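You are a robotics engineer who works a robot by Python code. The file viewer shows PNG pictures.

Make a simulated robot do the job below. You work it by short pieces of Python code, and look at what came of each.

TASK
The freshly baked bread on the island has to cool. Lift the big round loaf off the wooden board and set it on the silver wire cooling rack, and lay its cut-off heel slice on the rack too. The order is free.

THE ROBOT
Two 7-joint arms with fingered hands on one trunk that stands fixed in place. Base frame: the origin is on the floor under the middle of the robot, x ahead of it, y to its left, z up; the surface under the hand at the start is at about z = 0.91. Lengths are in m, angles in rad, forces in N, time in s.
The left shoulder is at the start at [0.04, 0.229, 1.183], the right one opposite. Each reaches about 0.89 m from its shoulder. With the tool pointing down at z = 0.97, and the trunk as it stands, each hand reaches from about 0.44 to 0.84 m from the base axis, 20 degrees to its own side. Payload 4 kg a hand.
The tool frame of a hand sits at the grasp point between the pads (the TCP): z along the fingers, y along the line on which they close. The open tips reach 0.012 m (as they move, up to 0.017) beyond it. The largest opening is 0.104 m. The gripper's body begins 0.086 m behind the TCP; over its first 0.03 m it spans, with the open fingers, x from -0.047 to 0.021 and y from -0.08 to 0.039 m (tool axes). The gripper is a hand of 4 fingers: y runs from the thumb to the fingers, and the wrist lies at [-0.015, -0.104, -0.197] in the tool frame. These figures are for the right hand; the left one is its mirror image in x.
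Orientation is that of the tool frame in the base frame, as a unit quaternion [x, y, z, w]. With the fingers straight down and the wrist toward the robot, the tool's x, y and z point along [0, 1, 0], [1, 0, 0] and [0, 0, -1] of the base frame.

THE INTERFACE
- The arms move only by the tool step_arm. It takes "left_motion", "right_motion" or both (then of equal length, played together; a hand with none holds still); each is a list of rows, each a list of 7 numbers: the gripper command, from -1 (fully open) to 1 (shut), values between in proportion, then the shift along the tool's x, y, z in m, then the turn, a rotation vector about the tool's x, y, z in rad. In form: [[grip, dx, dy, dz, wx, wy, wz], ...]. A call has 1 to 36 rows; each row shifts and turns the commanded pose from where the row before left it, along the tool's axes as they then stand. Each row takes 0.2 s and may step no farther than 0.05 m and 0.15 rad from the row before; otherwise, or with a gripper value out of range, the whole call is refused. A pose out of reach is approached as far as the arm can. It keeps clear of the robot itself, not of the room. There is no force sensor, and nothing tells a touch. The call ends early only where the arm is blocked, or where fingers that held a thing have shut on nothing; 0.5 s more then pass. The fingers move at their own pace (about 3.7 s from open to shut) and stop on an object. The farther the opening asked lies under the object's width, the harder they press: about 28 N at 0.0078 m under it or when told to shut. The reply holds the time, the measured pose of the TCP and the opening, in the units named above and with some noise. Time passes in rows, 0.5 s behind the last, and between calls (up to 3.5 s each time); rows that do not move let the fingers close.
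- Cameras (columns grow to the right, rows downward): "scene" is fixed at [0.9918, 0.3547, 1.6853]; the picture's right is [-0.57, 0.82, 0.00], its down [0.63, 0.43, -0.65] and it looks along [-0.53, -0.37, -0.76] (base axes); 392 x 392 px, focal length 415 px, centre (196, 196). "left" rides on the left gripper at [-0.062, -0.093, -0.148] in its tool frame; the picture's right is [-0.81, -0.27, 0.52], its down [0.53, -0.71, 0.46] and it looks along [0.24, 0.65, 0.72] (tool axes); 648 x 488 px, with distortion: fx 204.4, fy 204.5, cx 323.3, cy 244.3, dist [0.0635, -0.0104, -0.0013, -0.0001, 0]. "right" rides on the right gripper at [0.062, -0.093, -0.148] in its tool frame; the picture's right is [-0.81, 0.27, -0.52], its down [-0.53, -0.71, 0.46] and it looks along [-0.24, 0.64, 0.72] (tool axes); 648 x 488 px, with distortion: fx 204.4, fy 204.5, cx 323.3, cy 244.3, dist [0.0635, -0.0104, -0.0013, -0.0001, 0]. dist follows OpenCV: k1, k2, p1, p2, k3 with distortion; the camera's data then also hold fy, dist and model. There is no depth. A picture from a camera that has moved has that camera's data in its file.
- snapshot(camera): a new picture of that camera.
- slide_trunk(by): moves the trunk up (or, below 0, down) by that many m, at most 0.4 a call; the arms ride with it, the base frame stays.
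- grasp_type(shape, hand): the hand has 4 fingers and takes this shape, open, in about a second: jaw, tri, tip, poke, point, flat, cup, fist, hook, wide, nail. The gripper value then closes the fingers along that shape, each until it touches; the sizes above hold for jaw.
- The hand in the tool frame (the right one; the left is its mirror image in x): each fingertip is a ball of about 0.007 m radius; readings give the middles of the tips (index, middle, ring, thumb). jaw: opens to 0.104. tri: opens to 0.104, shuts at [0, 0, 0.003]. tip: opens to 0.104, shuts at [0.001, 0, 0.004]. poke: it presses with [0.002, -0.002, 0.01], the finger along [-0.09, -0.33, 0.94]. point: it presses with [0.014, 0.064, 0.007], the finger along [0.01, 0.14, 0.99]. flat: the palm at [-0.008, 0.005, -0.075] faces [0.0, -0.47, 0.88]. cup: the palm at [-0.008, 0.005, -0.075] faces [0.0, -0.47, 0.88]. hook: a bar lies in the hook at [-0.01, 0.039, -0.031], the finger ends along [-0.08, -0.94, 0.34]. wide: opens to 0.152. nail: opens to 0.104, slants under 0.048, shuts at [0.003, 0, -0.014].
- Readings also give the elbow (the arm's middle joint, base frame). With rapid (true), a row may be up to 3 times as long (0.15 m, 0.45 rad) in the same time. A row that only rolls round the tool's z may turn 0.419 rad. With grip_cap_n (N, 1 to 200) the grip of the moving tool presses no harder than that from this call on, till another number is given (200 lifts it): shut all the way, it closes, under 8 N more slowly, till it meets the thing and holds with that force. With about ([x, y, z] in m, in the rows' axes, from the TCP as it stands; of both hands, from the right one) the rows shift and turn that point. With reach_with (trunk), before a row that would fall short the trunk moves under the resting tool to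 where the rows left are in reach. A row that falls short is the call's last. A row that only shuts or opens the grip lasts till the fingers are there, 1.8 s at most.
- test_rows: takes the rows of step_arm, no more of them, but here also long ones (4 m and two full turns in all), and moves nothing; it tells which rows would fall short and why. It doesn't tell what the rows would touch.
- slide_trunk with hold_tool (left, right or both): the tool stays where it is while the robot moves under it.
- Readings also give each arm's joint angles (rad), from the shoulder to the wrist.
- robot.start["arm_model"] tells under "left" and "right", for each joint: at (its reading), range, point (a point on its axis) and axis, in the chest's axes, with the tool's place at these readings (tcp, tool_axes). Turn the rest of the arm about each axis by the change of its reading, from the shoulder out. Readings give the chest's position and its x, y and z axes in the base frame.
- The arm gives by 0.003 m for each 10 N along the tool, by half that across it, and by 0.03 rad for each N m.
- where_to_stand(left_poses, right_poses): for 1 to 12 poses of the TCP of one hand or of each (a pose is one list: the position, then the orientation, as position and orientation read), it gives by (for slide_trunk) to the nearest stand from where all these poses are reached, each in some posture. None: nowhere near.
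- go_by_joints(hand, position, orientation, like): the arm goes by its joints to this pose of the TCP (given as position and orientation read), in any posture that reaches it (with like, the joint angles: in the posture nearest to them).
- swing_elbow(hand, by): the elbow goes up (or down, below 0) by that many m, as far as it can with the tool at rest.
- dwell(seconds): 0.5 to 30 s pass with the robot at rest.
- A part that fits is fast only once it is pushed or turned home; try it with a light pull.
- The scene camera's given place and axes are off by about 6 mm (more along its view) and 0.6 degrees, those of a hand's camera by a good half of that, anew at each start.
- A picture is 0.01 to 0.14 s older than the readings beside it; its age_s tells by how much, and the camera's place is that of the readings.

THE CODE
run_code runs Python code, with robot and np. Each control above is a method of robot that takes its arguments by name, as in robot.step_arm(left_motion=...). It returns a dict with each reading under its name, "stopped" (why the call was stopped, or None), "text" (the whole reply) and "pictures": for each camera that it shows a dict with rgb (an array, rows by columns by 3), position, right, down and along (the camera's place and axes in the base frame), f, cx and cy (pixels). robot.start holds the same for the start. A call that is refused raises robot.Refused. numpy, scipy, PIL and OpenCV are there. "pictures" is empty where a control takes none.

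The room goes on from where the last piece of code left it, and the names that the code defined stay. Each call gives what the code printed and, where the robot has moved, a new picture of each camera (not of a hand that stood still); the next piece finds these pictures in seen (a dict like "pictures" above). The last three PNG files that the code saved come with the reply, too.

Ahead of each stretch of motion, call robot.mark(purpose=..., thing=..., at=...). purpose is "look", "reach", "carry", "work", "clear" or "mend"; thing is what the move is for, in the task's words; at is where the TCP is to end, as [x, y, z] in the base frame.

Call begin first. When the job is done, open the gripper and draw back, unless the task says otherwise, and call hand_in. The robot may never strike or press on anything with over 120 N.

Request:
begin()

```text
The code runs in /workdir/runs/start0.
time: 0.0
left_position: [0.4882, 0.2284, 1.1379]
left_orientation: [0.707, 0.707, 0.001, -0.001]
left_gripper_width: 0.1037
left_shape: jaw
left_fingertips: [[-0.006, 0.0586, 0.0032], [0.0111, 0.0589, 0.0037], [0.0285, 0.0596, 0.0], [0.0005, -0.0588, 0.0026]]
left_joint angles: [1.295, 0.845, -0.677, 2.176, 1.134, -1.957, 0.974]
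left_elbow: [0.2781, 0.4751, 1.141]
right_position: [0.5729, -0.2541, 1.1877]
right_orientation: [0.707, 0.707, -0.002, 0.0]
right_gripper_width: 0.1034
right_shape: jaw
right_fingertips: [[0.0059, 0.0582, 0.003], [-0.0113, 0.0596, 0.0039], [-0.0289, 0.0588, -0.0002], [-0.0004, -0.0586, 0.0021]]
right_joint angles: [1.58, 0.833, -0.935, 1.789, -1.963, 1.772, -2.363]
right_elbow: [0.2896, -0.4644, 1.203]
trunk travel left (down, up): [-0.389, 0.118]
chest position: [0.0157, 0.0003, 1.1826]
chest axes: [[0.9999, 0.0, -0.0136], [0.0, 1.0, 0.0], [0.0136, 0.0, 0.9999]]
at 0 s; pictures: scene, right, left
```

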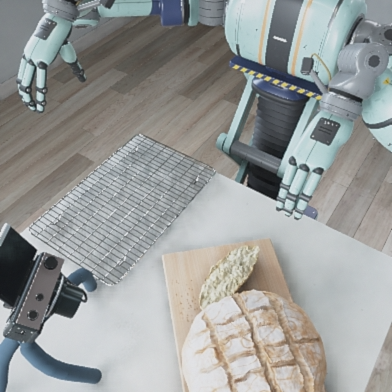

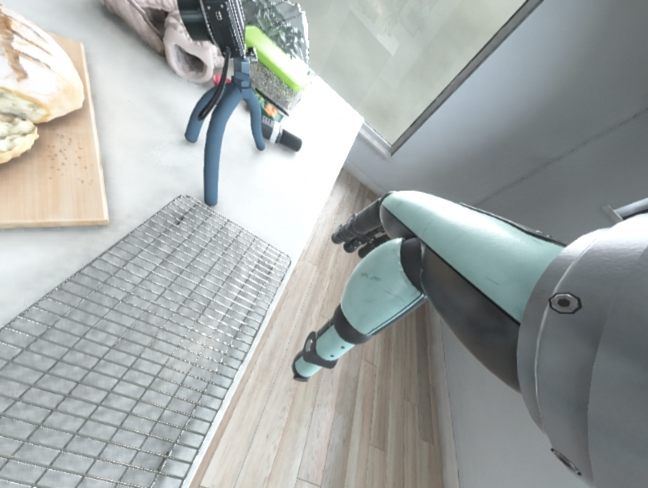

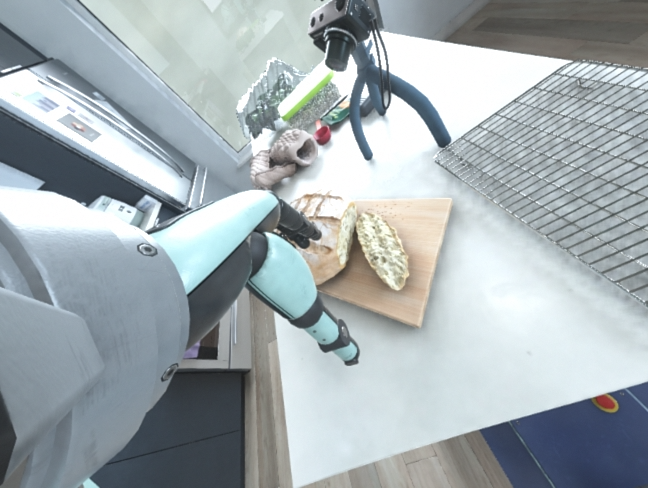

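```python
from PIL import Image
import cv2, json
S=robot.start
print(S.keys())
for k,p in S['pictures'].items():
    print(k,{a:b for a,b in p.items() if a!='rgb'})
    im=Image.fromarray(p['rgb']); s=3 if k=='scene' else 2
    im.resize((im.width*s,im.height*s),Image.LANCZOS).save(f'{k}0.png')
print(S['arm_model'])
```

```text
dict_keys(['stopped', 'text', 'time', 'left_position', 'left_orientation', 'left_gripper_width', 'left_shape', 'left_fingertips', 'left_joint angles', 'left_elbow', 'right_position', 'right_orientation', 'right_gripper_width', 'right_shape', 'right_fingertips', 'right_joint angles', 'right_elbow', 'trunk travel left (down, up)', 'chest position', 'chest axes', 'pictures', 'arm_model'])
scene {'position': array([0.9918, 0.3547, 1.6853]), 'right': array([-0.5662,  0.8243,  0.    ]), 'down': array([ 0.6299,  0.4327, -0.645 ]), 'along': array([-0.5316, -0.3652, -0.7642]), 'f': 414.9, 'cx': 196.0, 'cy': 196.0, 'age_s': 0.035}
right {'position': array([ 0.4803, -0.192 ,  1.3345]), 'right': array([ 0.2748, -0.8091,  0.5195]), 'down': array([-0.7148, -0.5332, -0.4525]), 'along': array([ 0.6432, -0.247 , -0.7248]), 'f': 204.4, 'cx': 323.3, 'cy': 244.3, 'fy': 204.5, 'dist': array([ 0.0635, -0.0104, -0.0013, -0.0001,  0.    ]), 'model': 'radial', 'age_s': 0.032}
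left {'position': array([0.3959, 0.1652, 1.286 ]), 'right': array([-0.2753, -0.809 , -0.5194]), 'down': array([-0.7139,  0.5339, -0.4531]), 'along': array([ 0.6438,  0.2459, -0.7245]), 'f': 204.4, 'cx': 323.3, 'cy': 244.3, 'fy': 204.5, 'dist': array([ 0.0635, -0.0104, -0.0013, -0.0001,  0.    ]), 'model': 'radial', 'age_s': 0.051}
{'left': {'at': [1.29434, 0.84422, -0.67754, 2.17677, 1.13499, -1.95651, 0.97477], 'range': [[-1.15192, 2.96706], [-0.40143, 2.56563], [-2.56563, 2.56563], [0.03491, 2.51327], [-2.86234, 2.86234], [-2.00713, 2.00713], [-3.00197, 3.00197]], 'point': [[0.0239, 0.1579, 0.0007], [0.0239, 0.2289, 0.0007], [0.0902, 0.3062, -0.0172], [0.2648, 0.4737, -0.0396], [0.3097, 0.4077, 0.0292], [0.3467, 0.2429, 0.1615], [0.381, 0.243, 0.1185]], 'axis': [[0.0, -1.0, 0.0], [0.2599, 0.0, 0.9656], [-0.6415, -0.7474, 0.1727], [0.3994, -0.5176, -0.7567], [-0.1728, 0.768, -0.6166], [-0.6476, -0.5603, -0.5164], [-0.6226, -0.0017, 0.7825]], 'slides': [False, False, False, False, False, False, False], 'tcp': [0.4563, 0.2283, -0.0329], 'tool_axes': [[0.0, 1.0, 0.0021], [0.9997, 0.0, 0.0263], [0.0263, 0.0021, -0.9997]]}, 'right': {'at': [1.57917, 0.83322, -0.93602, 1.78896, -1.96297, 1.77081, -2.3637], 'range': [[-1.15192, 2.96706], [-0.40143, 2.56563], [-2.56563, 2.56563], [0.03491, 2.51327], [-2.86234, 2.86234], [-2.00713, 2.00713], [-3.00197, 3.00197]], 'point': [[0.0239, -0.1579, 0.0007], [0.0239, -0.2289, 0.0007], [0.0934, -0.3054, 0.0022], [0.2732, -0.4674, 0.0242], [0.3398, -0.4163, 0.088], [0.4306, -0.2685, 0.2143], [0.4649, -0.2686, 0.1712]], 'axis': [[0.0, -1.0, 0.0], [0.022, 0.0, -0.9998], [0.6723, -0.7401, 0.0148], [-0.4565, -0.3987, 0.7954], [0.4235, 0.6889, 0.5884], [-0.5486, 0.7118, -0.4386], [0.6224, -0.0025, -0.7827]], 'slides': [False, False, False, False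, False, False, False], 'tcp': [0.5402, -0.2541, 0.0198], 'tool_axes': [[0.0009, 1.0, -0.0025], [0.9997, -0.0008, 0.0261], [0.0261, -0.0025, -0.9997]]}}
at 0 s; pictures: scene0.png, right0.png, left0.png
```

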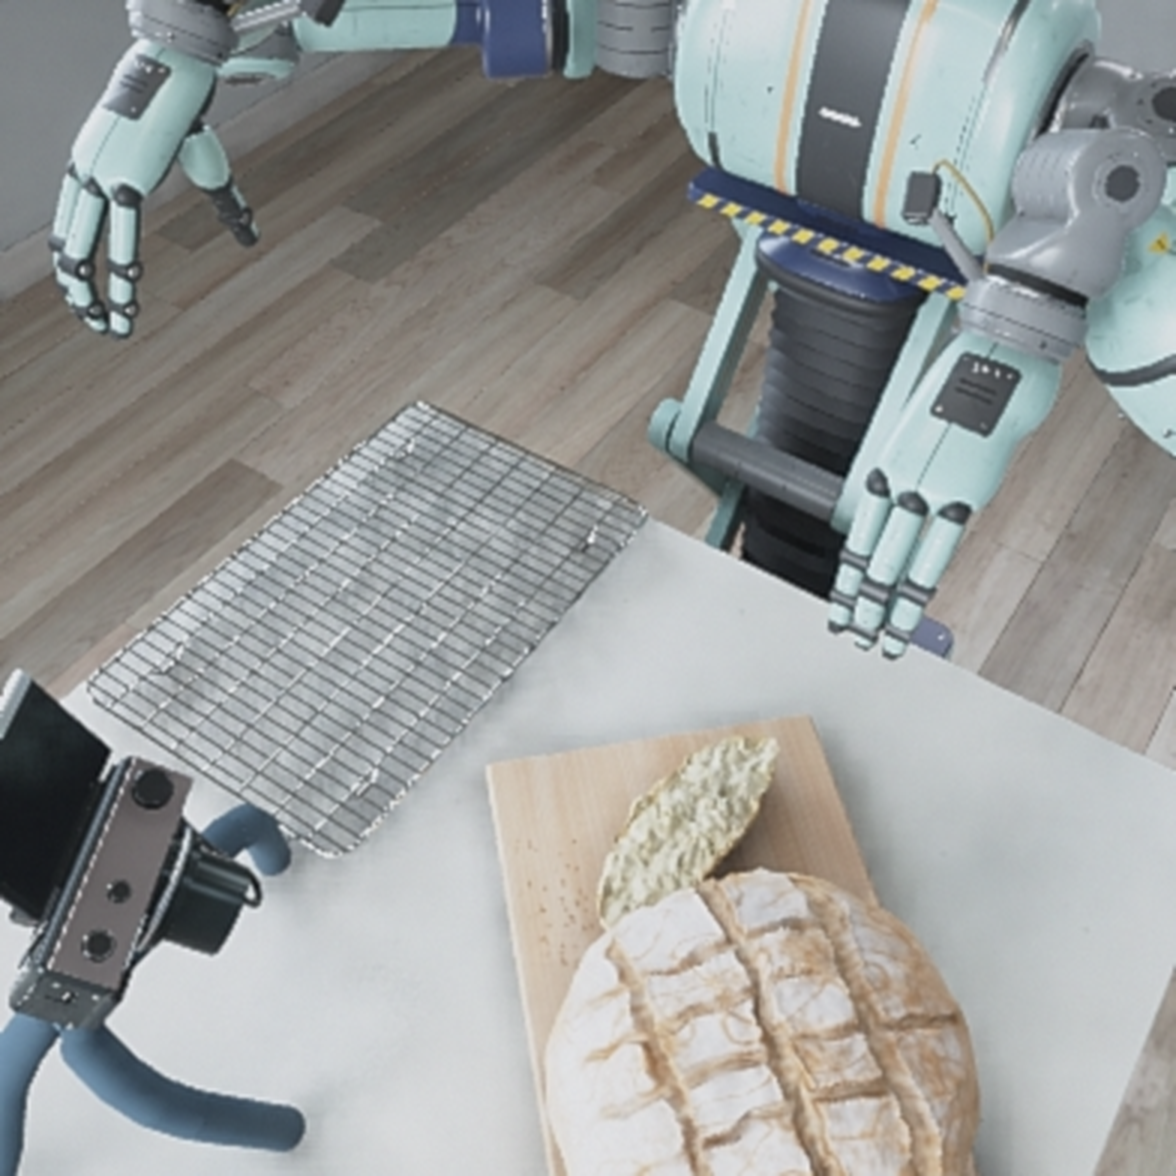

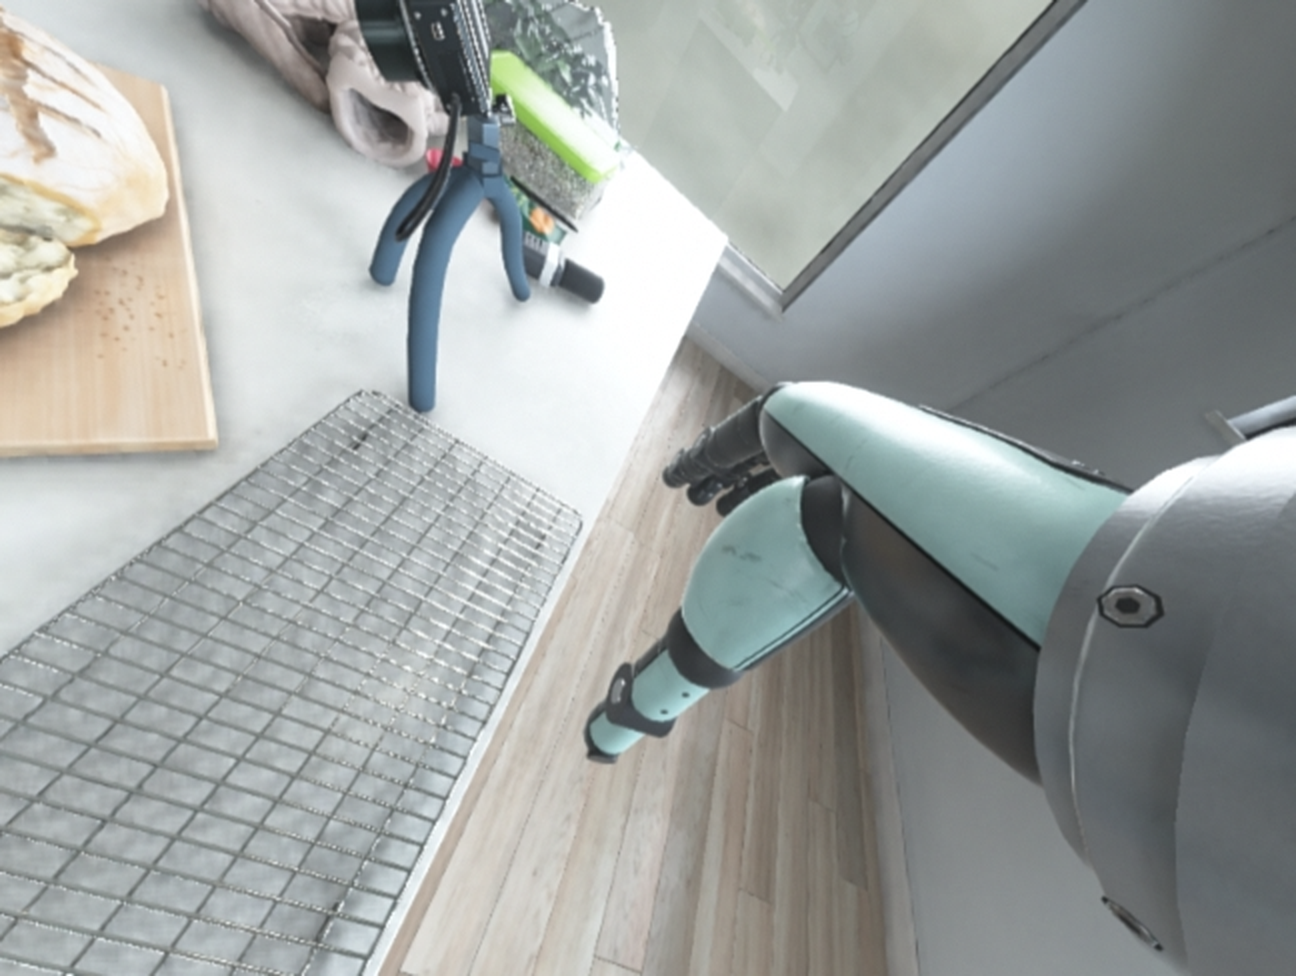

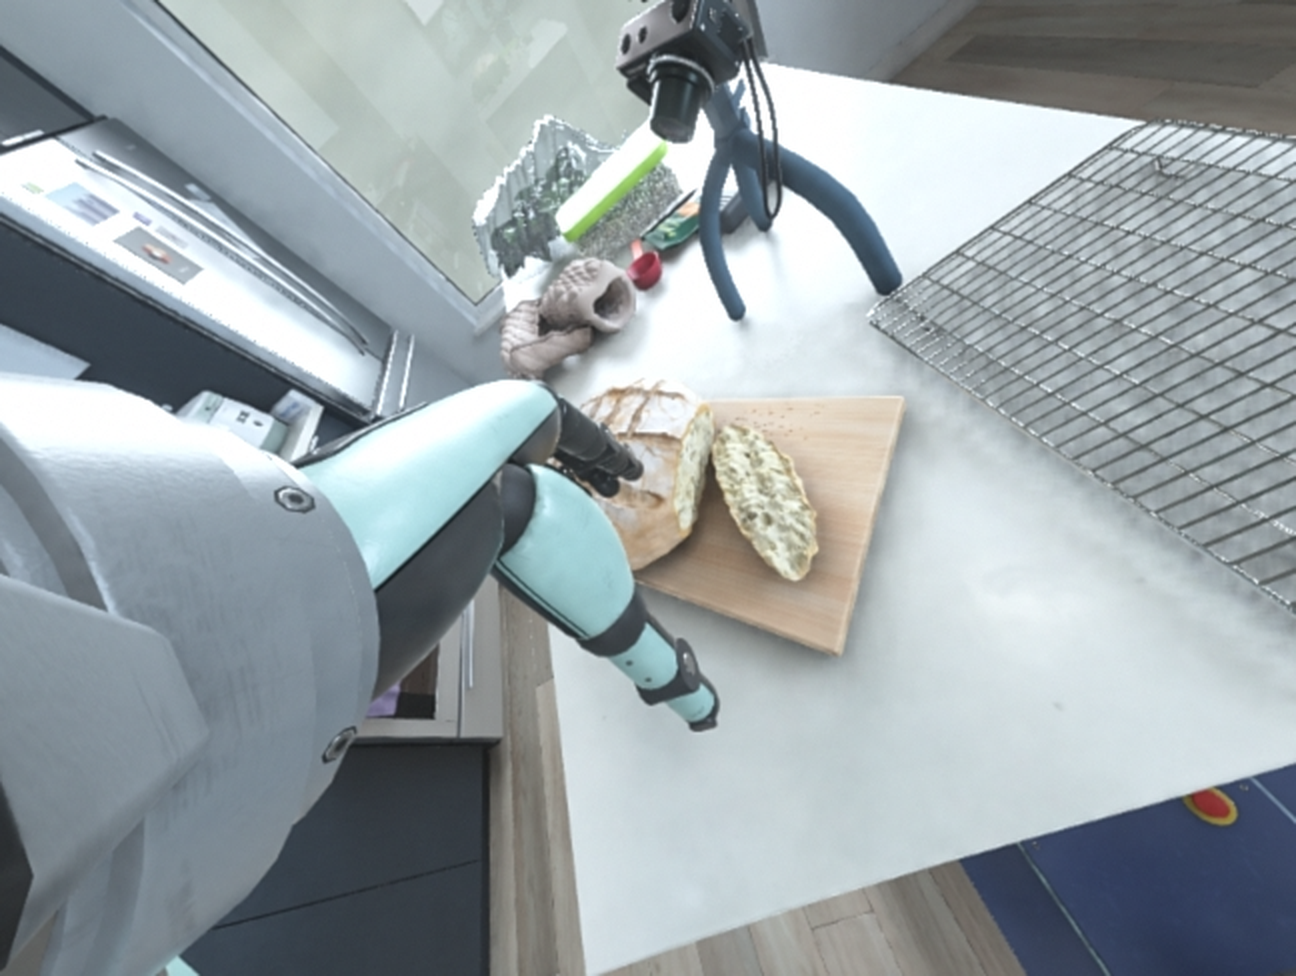

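```python
from scipy.spatial.transform import Rotation as Rot
from PIL import ImageDraw
def Kd(p):
    K=np.array([[p['f'],0,p['cx']],[0,p.get('fy',p['f']),p['cy']],[0,0,1.]])
    return K,np.array(p.get('dist',np.zeros(5)),float)
def Rc(p): return np.array([p['right'],p['down'],p['along']]).T
def ray(p,uv):
    K,d=Kd(p)
    n=cv2.undistortPointsIter(np.array([[uv]],float),K,d,None,None,(cv2.TERM_CRITERIA_COUNT|cv2.TERM_CRITERIA_EPS,100,1e-9))[0,0]
    v=Rc(p)@np.array([n[0],n[1],1]);return np.array(p['position']),v/np.linalg.norm(v)
def onz(p,uv,z):
    o,v=ray(p,uv);return o+v*(z-o[2])/v[2]
def proj(p,X):
    X=np.atleast_2d(X);K,d=Kd(p)
    c=(X-p['position'])@Rc(p)
    x=c[:,0]/c[:,2];y=c[:,1]/c[:,2];r2=x*x+y*y
    k=1+d[0]*r2+d[1]*r2*r2+d[4]*r2**3
    xd=x*k+2*d[2]*x*y+d[3]*(r2+2*x*x);yd=y*k+d[2]*(r2+2*y*y)+2*d[3]*x*y
    uv=np.c_[K[0,0]*xd+K[0,2],K[1,1]*yd+K[1,2]]
    uv[(c[:,2]<=0.005)|(r2>5.5)]=-1e4
    return uv
def tri(*obs):
    A=np.zeros((3,3));b=np.zeros(3);rs=[]
    for p,uv in obs:
        o,v=ray(p,uv);M=np.eye(3)-np.outer(v,v);A+=M;b+=M@o;rs.append((o,M))
    X=np.linalg.solve(A,b)
    return X.round(4),[round(float(np.linalg.norm(M@(X-o))),4) for o,M in rs]
def topview(p,z,xr=(0.2,1.1),yr=(-0.4,0.6),res=0.001,grid=0.1):
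    xs=np.arange(xr[1],xr[0],-res);ys=np.arange(yr[1],yr[0],-res)
    XX,YY=np.meshgrid(xs,ys,indexing='ij')
    uv=proj(p,np.c_[XX.ravel(),YY.ravel(),np.full(XX.size,z)]).astype(np.float32)
    im=cv2.remap(p['rgb'],uv[:,0].reshape(XX.shape),uv[:,1].reshape(XX.shape),cv2.INTER_CUBIC)
    im=Image.fromarray(im);d=ImageDraw.Draw(im)
    for x in np.arange(np.ceil(xr[0]/grid)*grid,xr[1],grid):
        r=(xr[1]-x)/res;d.line([(0,r),(im.width,r)],fill=(255,0,0));d.text((2,r),f'x{x:.2f}',fill=(255,0,0))
    for y in np.arange(np.ceil(yr[0]/grid)*grid,yr[1],grid):
        c=(yr[1]-y)/res;d.line([(c,0),(c,im.height)],fill=(0,0,255));d.text((c+2,2),f'y{y:.2f}',fill=(0,0,255))
    return im
P0=S['pictures'];sc,ri,le=P0['scene'],P0['right'],P0['left']
def u3(a,b): return ((a+.5)/3-.5,(b+.5)/3-.5)
def u2(a,b): return ((a+.5)/2-.5,(b+.5)/2-.5)
print('board c1',tri((sc,u3(487,767)),(le,u2(904,397)),(ri,u2(217,442))))
print('board c2',tri((sc,u3(809,716)),(le,u2(840,653))))
print('rack c',tri((sc,u3(340,856)),(le,u2(868,318)),(ri,u2(364,390))))
print('rack c2',tri((sc,u3(88,690)),(le,u2(1148,122)),(ri,u2(583,520))))
print('heel tip',tri((sc,u3(775,740)),(le,u2(797,580))))
print('tripod foot',tri((sc,u3(295,1130)),(le,u2(736,312)),(ri,u2(381,277))))
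for k in P0: topview(P0[k],0.93).save(f'top_{k}.png')
```

```text
board c1 (array([0.638 , 0.0232, 0.92  ]), [0.0006, 0.0024, 0.0027])
board c2 (array([0.4706, 0.1924, 0.9224]), [0.0012, 0.0012])
rack c (array([ 0.7502, -0.0133,  0.9208]), [0.0029, 0.0003, 0.0027])
rack c2 (array([ 0.7546, -0.2699,  0.9167]), [0.0015, 0.0034, 0.0031])
heel tip (array([0.5228, 0.1891, 0.953 ]), [0.0009, 0.0009])
tripod foot (array([0.9017, 0.0777, 0.9166]), [0.0034, 0.0033, 0.0026])
at 0 s; pictures: top_scene.png, top_right.png, top_left.png
```

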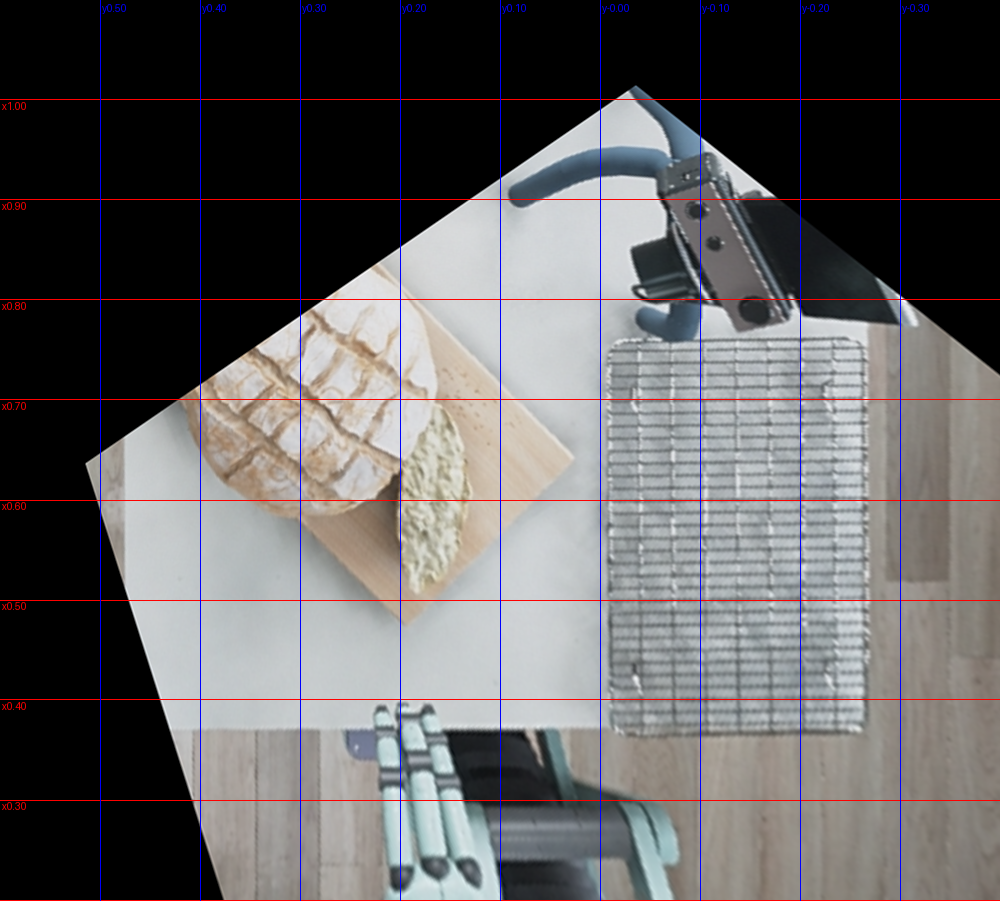

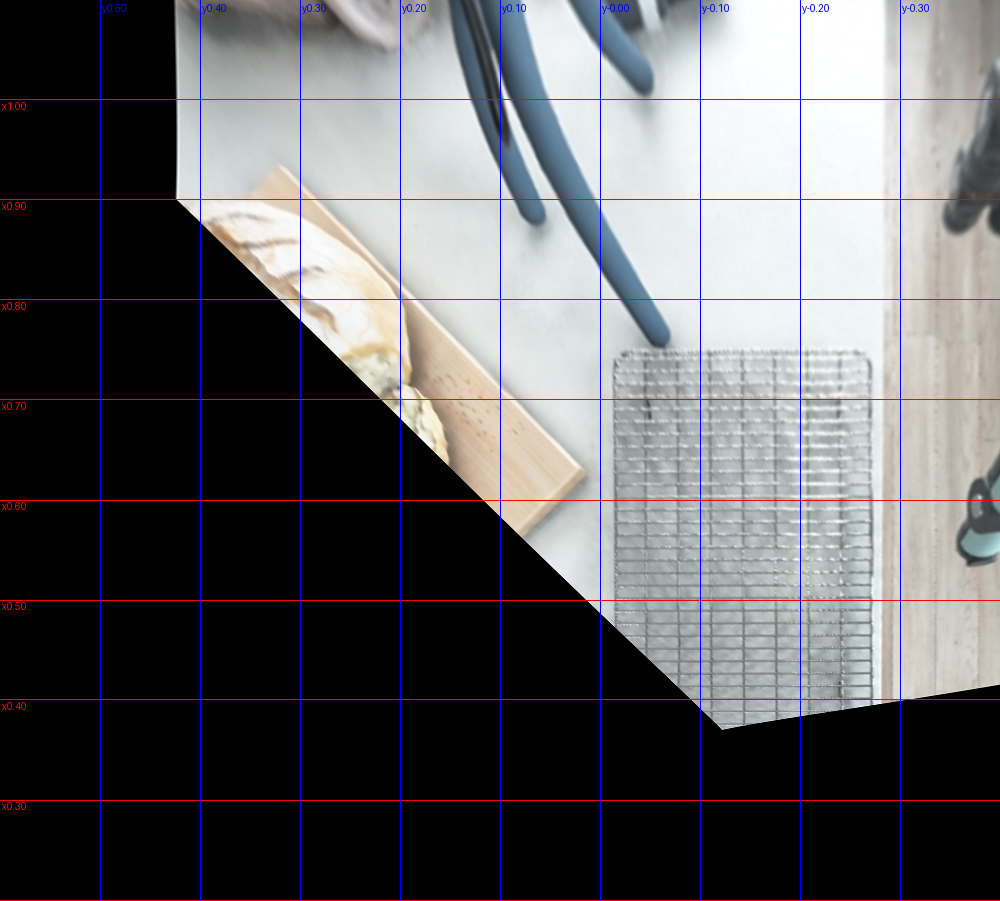

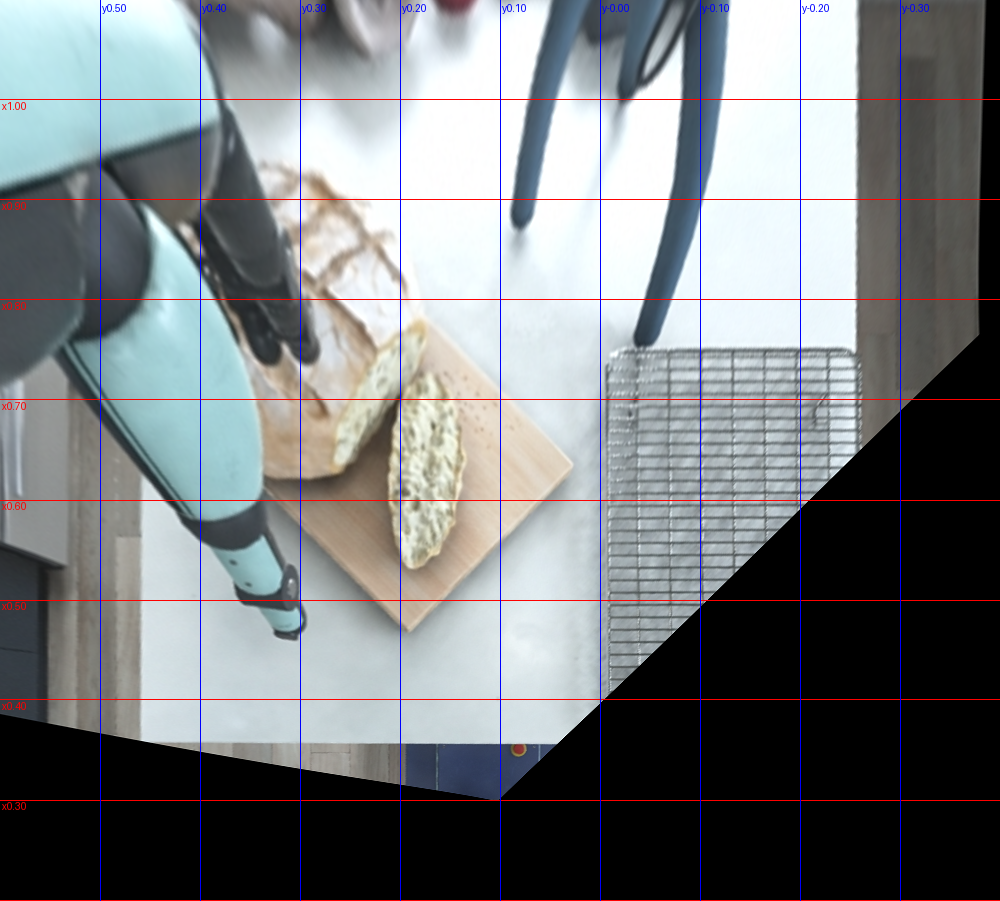

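```python
def snap(cam,n=4):
    ps=[robot.snapshot(camera=cam)['pictures'][cam] for _ in range(n)]
    p=dict(ps[-1]);p['rgb']=np.mean([q['rgb'].astype(float) for q in ps],0).round().astype(np.uint8)
    for k in('position','right','down','along'): p[k]=np.mean([q[k] for q in ps],0)
    return p
def crop(p,box,s,name,step=20,pts=None):
    x0,y0,x1,y1=box
    im=Image.fromarray(p['rgb']).crop(box).resize(((x1-x0)*s,(y1-y0)*s),Image.BICUBIC);d=ImageDraw.Draw(im)
    for x in range((x0//step+1)*step,x1,step):
        c=(x-x0+.5)*s;d.line([(c,0),(c,8)],fill=(255,0,0));d.text((c+2,8),str(x),fill=(255,0,0))
        for y in range((y0//step+1)*step,y1,step):
            r=(y-y0+.5)*s;d.line([(c-2,r),(c+2,r)],fill=(255,0,0));d.line([(c,r-2),(c,r+2)],fill=(255,0,0))
    for y in range((y0//step+1)*step,y1,step):
        r=(y-y0+.5)*s;d.line([(0,r),(8,r)],fill=(255,0,0));d.text((10,r-5),str(y),fill=(255,0,0))
    for X,col in (pts or []):
        for u,v in proj(p,X):
            c=(u-x0+.5)*s;r=(v-y0+.5)*s;d.ellipse([c-1.5,r-1.5,c+1.5,r+1.5],fill=col)
    if name: im.save(name)
    return im
sc=snap('scene');le=snap('left');ri=snap('right')
crop(sc,(150,225,345,392),6,'a.png')
crop(le,(260,175,460,340),6,'b.png')
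crop(ri,(0,0,280,240),4,'c.png')
print(le['position'],ri['position'])
```

```text
[0.3959 0.1652 1.286 ] [ 0.4803 -0.192   1.3345]
at 0 s; pictures: a.png, b.png, c.png
```

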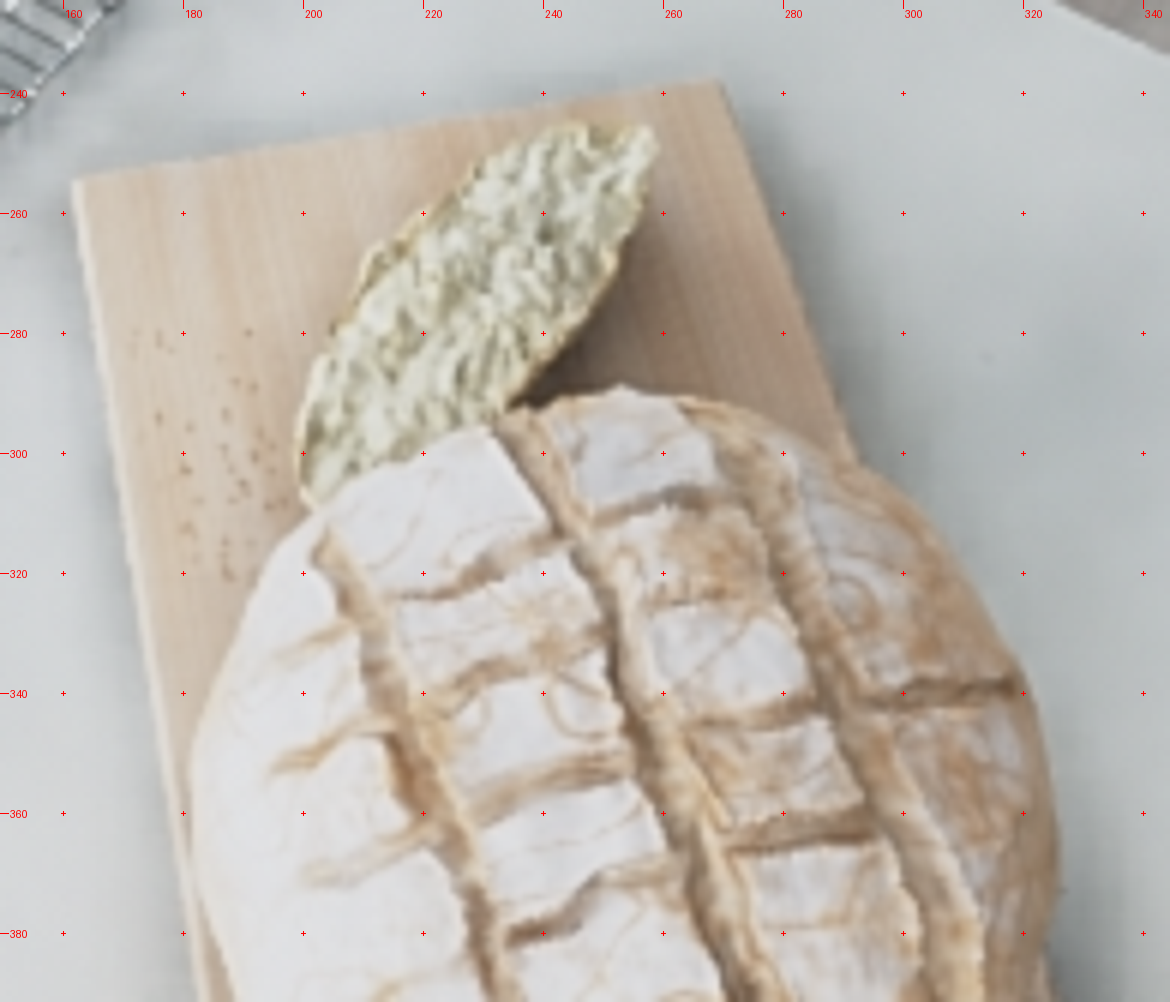

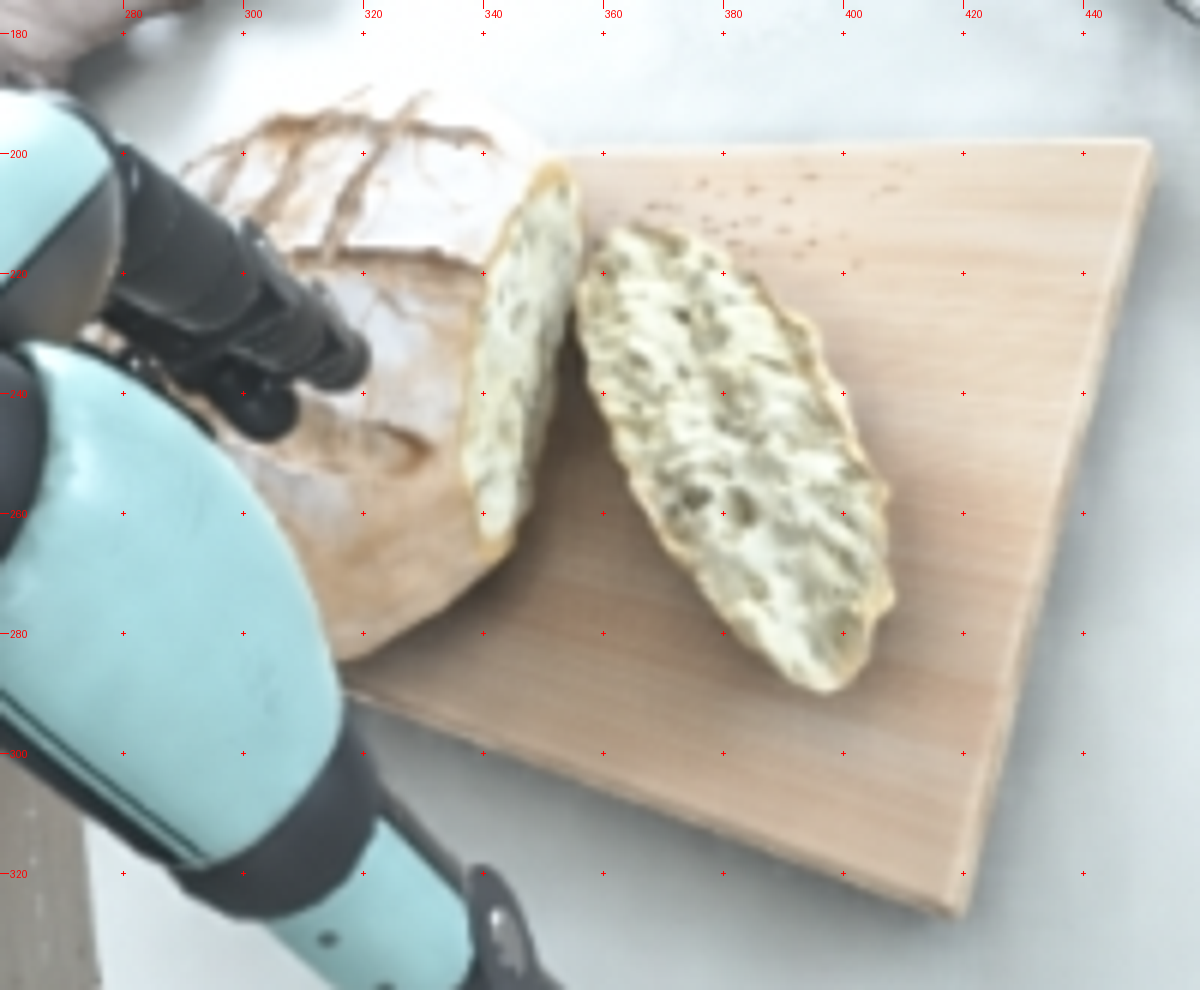

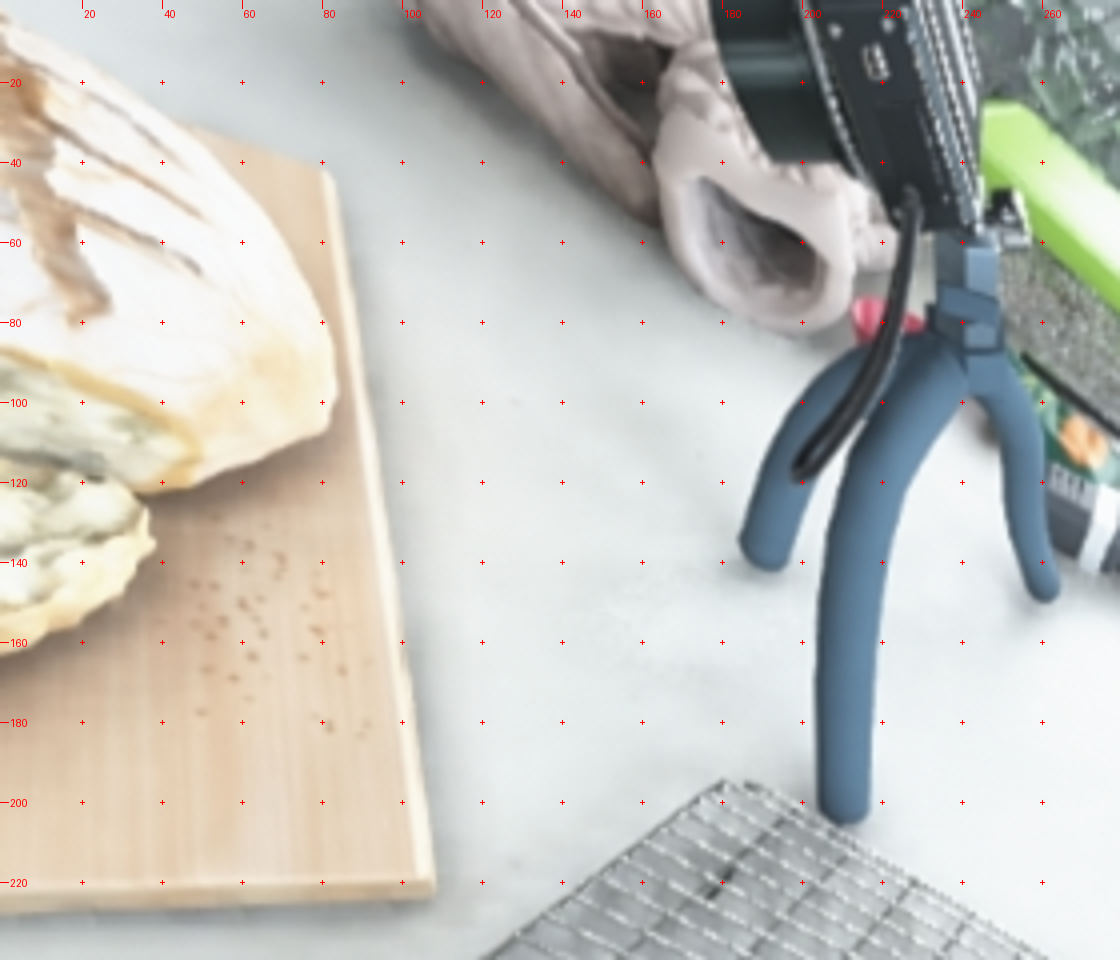

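```python
def cs(a,b): return (150+a/6-.5,225+b/6-.5)
def cl(a,b): return (260+a/6-.5,175+b/6-.5)
def cr(a,b): return (a/4-.5,b/4-.5)
print('board c1',tri((sc,cs(74,180)),(le,cl(1150,141)),(ri,cr(430,882))))
print('board c2',tri((sc,cs(718,82)),(le,cl(957,910))))
print('crumb',tri((sc,cs(249,333)),(le,cl(812,243)),(ri,cr(201,712))))
print('heel hole',tri((sc,cs(545,235)),(le,cl(738,505))))
print('heel bump',tri((sc,cs(370,255)),(le,cl(808,320))))
print('heel bump2',tri((sc,cs(560,122)),(le,cl(892,597))))
print('heel tip',tri((sc,cs(652,132)),(le,cl(828,690))))
print('heel far tip',tri((ri,cr(140,500)),(le,cl(615,230))))
print('loaf cut centre groove',tri((sc,cs(505,420)),(le,cl(480,268))))
print('loaf X1',tri((sc,cs(575,530)),(le,cl(330,255))))
print('loaf groove R end',tri((sc,cs(325,545)),(le,cl(492,140)),(ri,cr(90,312))))
print('loaf groove L end',tri((sc,cs(690,410)),(le,cl(425,455))))
print('cut right end',tri((le,cl(558,165)),(ri,cr(200,460))))
print('X right',tri((sc,cs(375,610)),(le,cl(392,128)),(ri,cr(50,195))))
ims=[topview(p,0.95,(0.48,0.74),(0.10,0.26),0.0004,0.02) for p in (sc,le,ri)]
W=Image.new('RGB',(sum(i.width for i in ims),ims[0].height));x=0
for i in ims: W.paste(i,(x,0));x+=i.width
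W.save('a.png')
crop(sc,(0,120,230,392),4,'b.png')
crop(le,(290,0,480,180),5,'c.png')
```

```text
board c1 (array([0.6376, 0.0237, 0.9224]), [0.0012, 0.0024, 0.003])
board c2 (array([0.4711, 0.1926, 0.9235]), [0.0006, 0.0006])
crumb (array([0.658 , 0.1146, 0.9327]), [0.0016, 0.0099, 0.0095])
heel hole (array([0.5823, 0.1827, 0.9581]), [0.0007, 0.0007])
heel bump (array([0.6234, 0.1377, 0.9603]), [0.0006, 0.0006])
heel bump2 (array([0.5377, 0.162 , 0.9537]), [0.0, 0.0])
heel tip (array([0.5234, 0.1898, 0.9537]), [0.0009, 0.0009])
heel far tip (array([0.7034, 0.1697, 0.9528]), [0.0021, 0.0021])
loaf cut centre groove (array([0.6725, 0.2134, 1.0083]), [0.0028, 0.0028])
loaf X1 (array([0.6987, 0.2517, 1.0266]), [0.0019, 0.0019])
loaf groove R end (array([0.7301, 0.1901, 0.9985]), [0.0016, 0.0023, 0.0016])
loaf groove L end (array([0.6316, 0.2566, 0.9951]), [0.0015, 0.0015])
cut right end (array([0.7305, 0.1727, 0.9632]), [0.0068, 0.0068])
X right (array([0.7472, 0.2156, 1.0159]), [0.0029, 0.0011, 0.0019])
at 0 s; pictures: a.png, b.png, c.png
```

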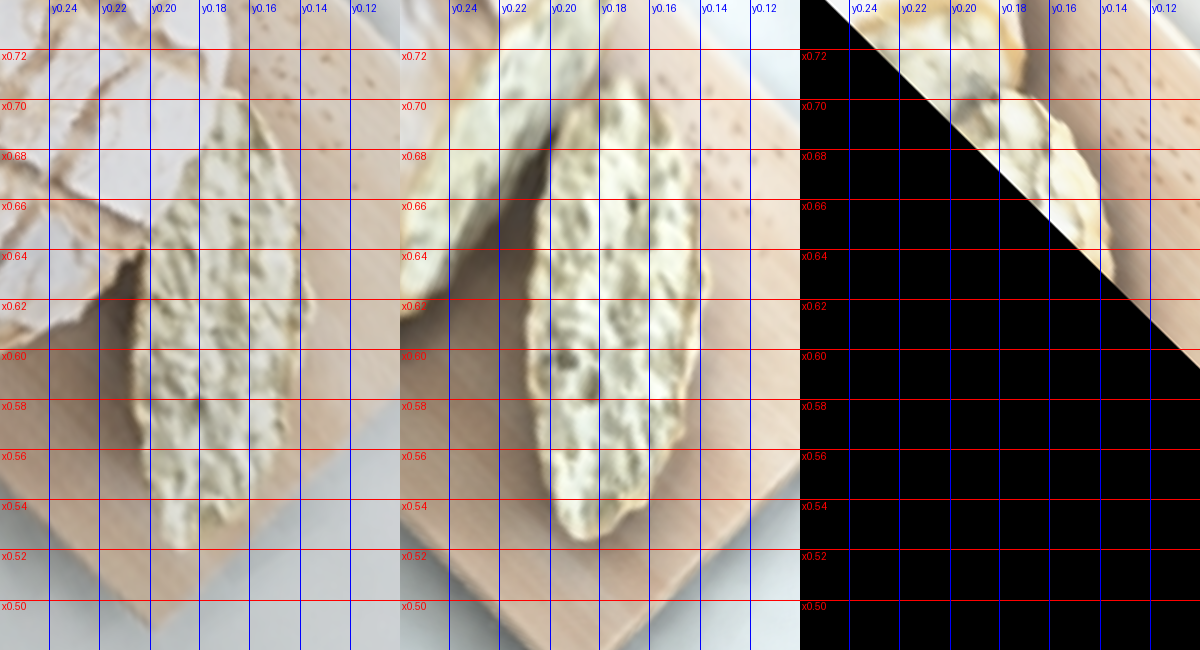

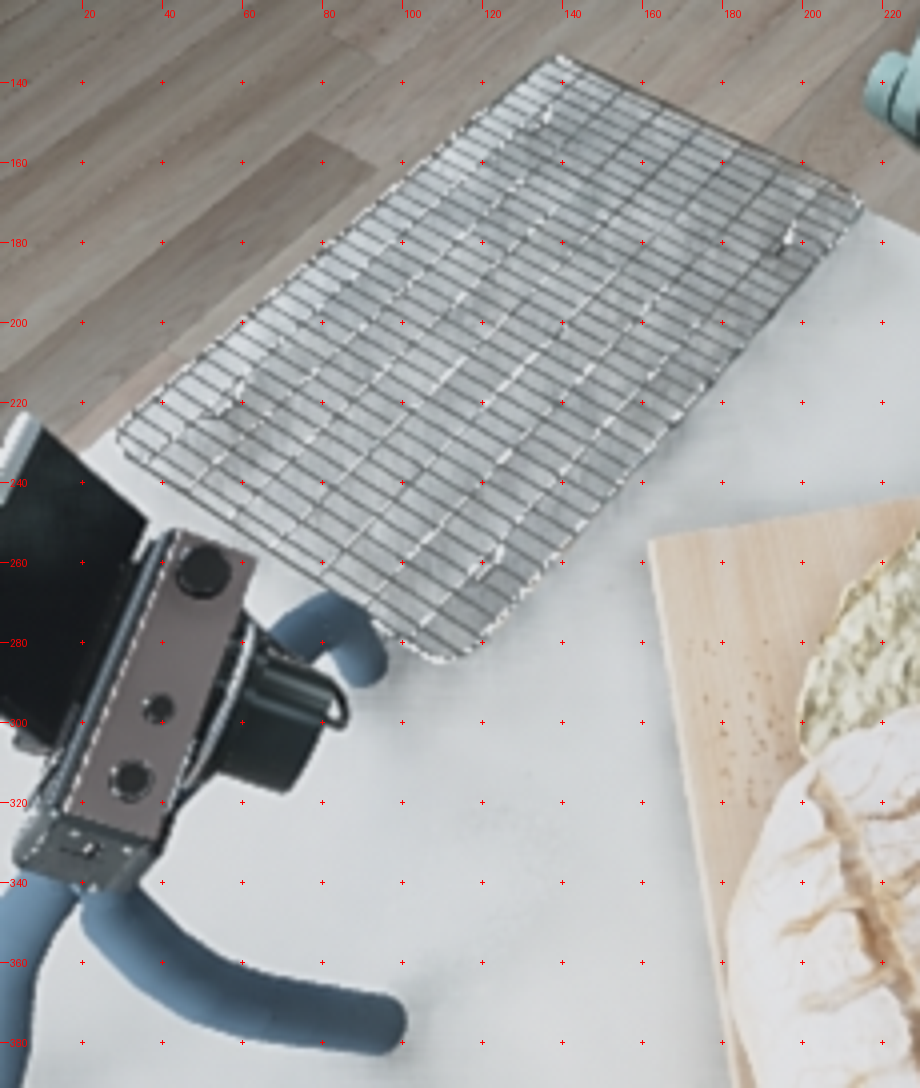

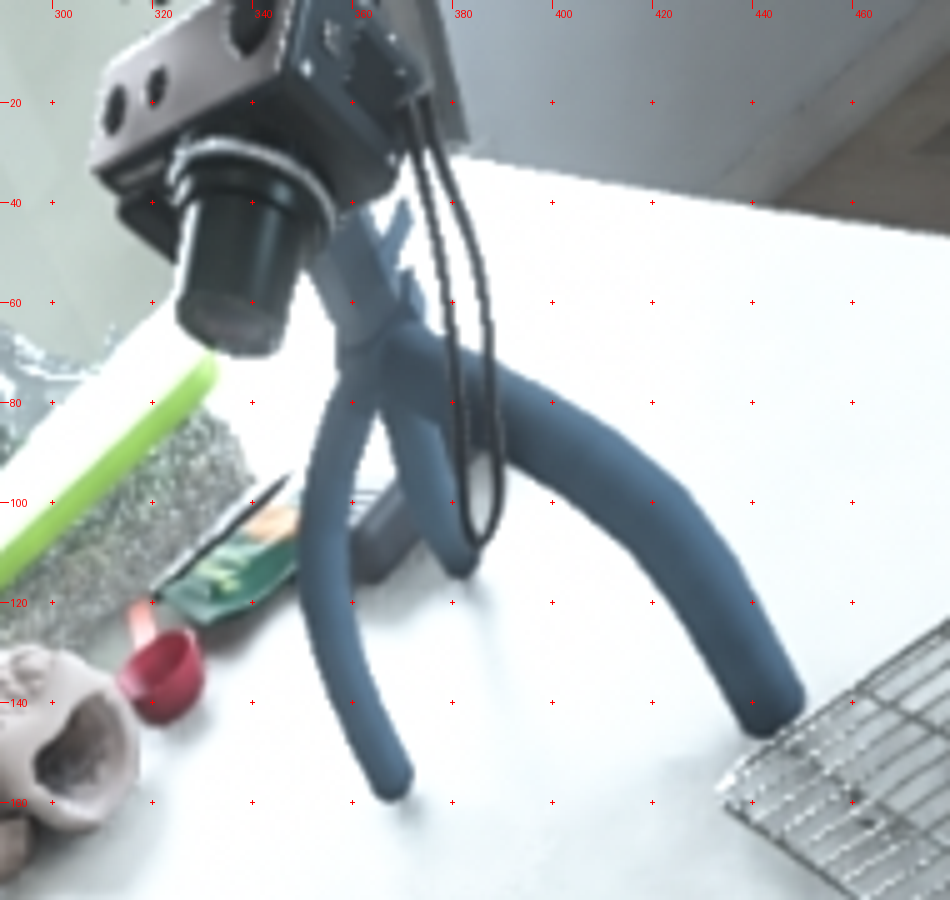

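```python
def cs2(a,b): return (a/4-.5,120+b/4-.5)
def cl2(a,b): return (290+a/5-.5,b/5-.5)
print('dial',tri((sc,cs2(203,572)),(le,cl2(250,20))))
print('btn',tri((sc,cs2(158,708)),(le,cl2(156,86))))
print('btn2',tri((sc,cs2(131,779)),(le,cl2(115,110))))
print('corner',tri((sc,cs2(257,556)),(le,cl2(280,75))))
print('strap',tri((sc,cs2(342,720)),(le,cl2(478,545)),(ri,cr(800,475))))
print('foot',tri((sc,cs2(367,672)),(le,cl2(772,715)),(ri,cr(843,808))))
print('knee',tri((sc,cs2(325,615)),(le,cl2(655,515))))
print('lens',tri((sc,cs2(310,735)),(le,cl2(228,320))))
for z in (1.2,1.25,1.3): print('screen',onz(sc,cs2(25,415),z))
from scipy.optimize import least_squares
sil={'s':[cs(*q) for q in [(240,1000),(205,900),(190,780),(205,700),(240,620),(275,550),(780,420),(860,468),(920,510),(975,590),(1025,680),(1055,790),(1060,880),(1045,960)]],
     'l':[cl(*q) for q in [(345,660),(400,632),(460,597),(190,170),(270,118),(370,88),(440,90),(500,112)]],
     'r':[cr(*q) for q in [(5,15),(90,65),(180,125),(250,195),(300,275),(333,350),(330,425),(270,455),(200,485)]]}
cams={'s':sc,'l':le,'r':ri}
def fimp(X,q):
    cx,cy,a,b,ze,ht,n=q
    th=np.radians(47);d=X[...,:2]-[cx,cy]
    u=d@[np.cos(th),np.sin(th)];v=d@[-np.sin(th),np.cos(th)]
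    r=np.sqrt((u/a)**2+(v/b)**2);dz=X[...,2]-ze
    w=np.where(dz>0,dz/ht,-dz/(ze-0.918))
    return (r**n+w**n)**(1/n)-1
rays=[ray(cams[k],uv) for k in sil for uv in sil[k]]
ts=np.arange(0.15,1.0,0.001)
def res(q): return np.r_[[fimp(o+ts[:,None]*v,q).min()*0.1 for o,v in rays],(q[2]-q[3])*0.1,(q[6]-2.3)*0.003,(q[4]-0.965)*0.2,fimp(np.array([[0.6987,0.2517,1.0266],[0.7472,0.2156,1.0159],[0.6725,0.2134,1.0083]]),q)*0.07]
r=least_squares(res,[0.74,0.29,0.12,0.12,0.965,0.07,2.3]);print(r.x.round(4),r.fun.round(3))
topview(sc,0.968,(0.5,0.92),(0.08,0.48),0.0005,0.05).save('a.png')
```

```text
dial (array([0.8628, 0.0298, 1.2002]), [0.0021, 0.0021])
btn (array([0.9048, 0.0532, 1.198 ]), [0.0012, 0.0012])
btn2 (array([0.9258, 0.0643, 1.1979]), [0.001, 0.001])
corner (array([0.8446, 0.0324, 1.1891]), [0.0016, 0.0016])
strap (array([0.8357, 0.0202, 1.0355]), [0.001, 0.0015, 0.0009])
foot (array([ 0.7784, -0.053 ,  0.913 ]), [0.0007, 0.0021, 0.0022])
knee (array([ 0.7985, -0.0306,  1.0192]), [0.0013, 0.0013])
lens (array([0.8715, 0.0688, 1.1432]), [0.0006, 0.0006])
screen [ 0.85304964 -0.07536271  1.2       ]
screen [ 0.86734496 -0.03105376  1.25      ]
screen [0.88164028 0.01325519 1.3       ]
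[0.727  0.2922 0.1199 0.1235 0.9568 0.0751 2.0573] [ 0.001  0.     0.001 -0.    -0.002 -0.001  0.001  0.     0.002 -0.001
 -0.     0.     0.001  0.001 -0.001 -0.002 -0.001 -0.002 -0.002 -0.001
 -0.001 -0.001 -0.002 -0.     0.002  0.002 -0.001 -0.     0.003 -0.
  0.001 -0.    -0.001 -0.002  0.001  0.001  0.003]
at 0 s; pictures: a.png
```

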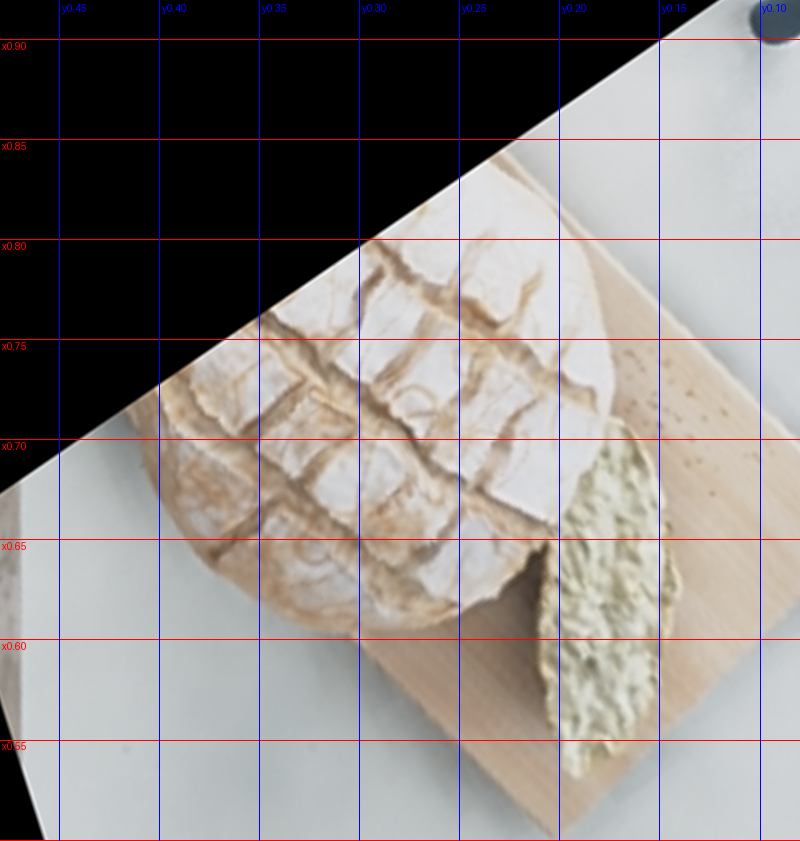

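```python
a=crop(sc,(0,0,120,125),7,None,10);b=crop(sc,(265,40,392,230),6,None,10)
W=Image.new('RGB',(a.width+b.width,max(a.height,b.height)));W.paste(a,(0,0));W.paste(b,(a.width,0));W.save('a.png')
crop(ri,(270,170,570,410),4,'b.png')
```

```text
at 0 s; pictures: a.png, b.png
```

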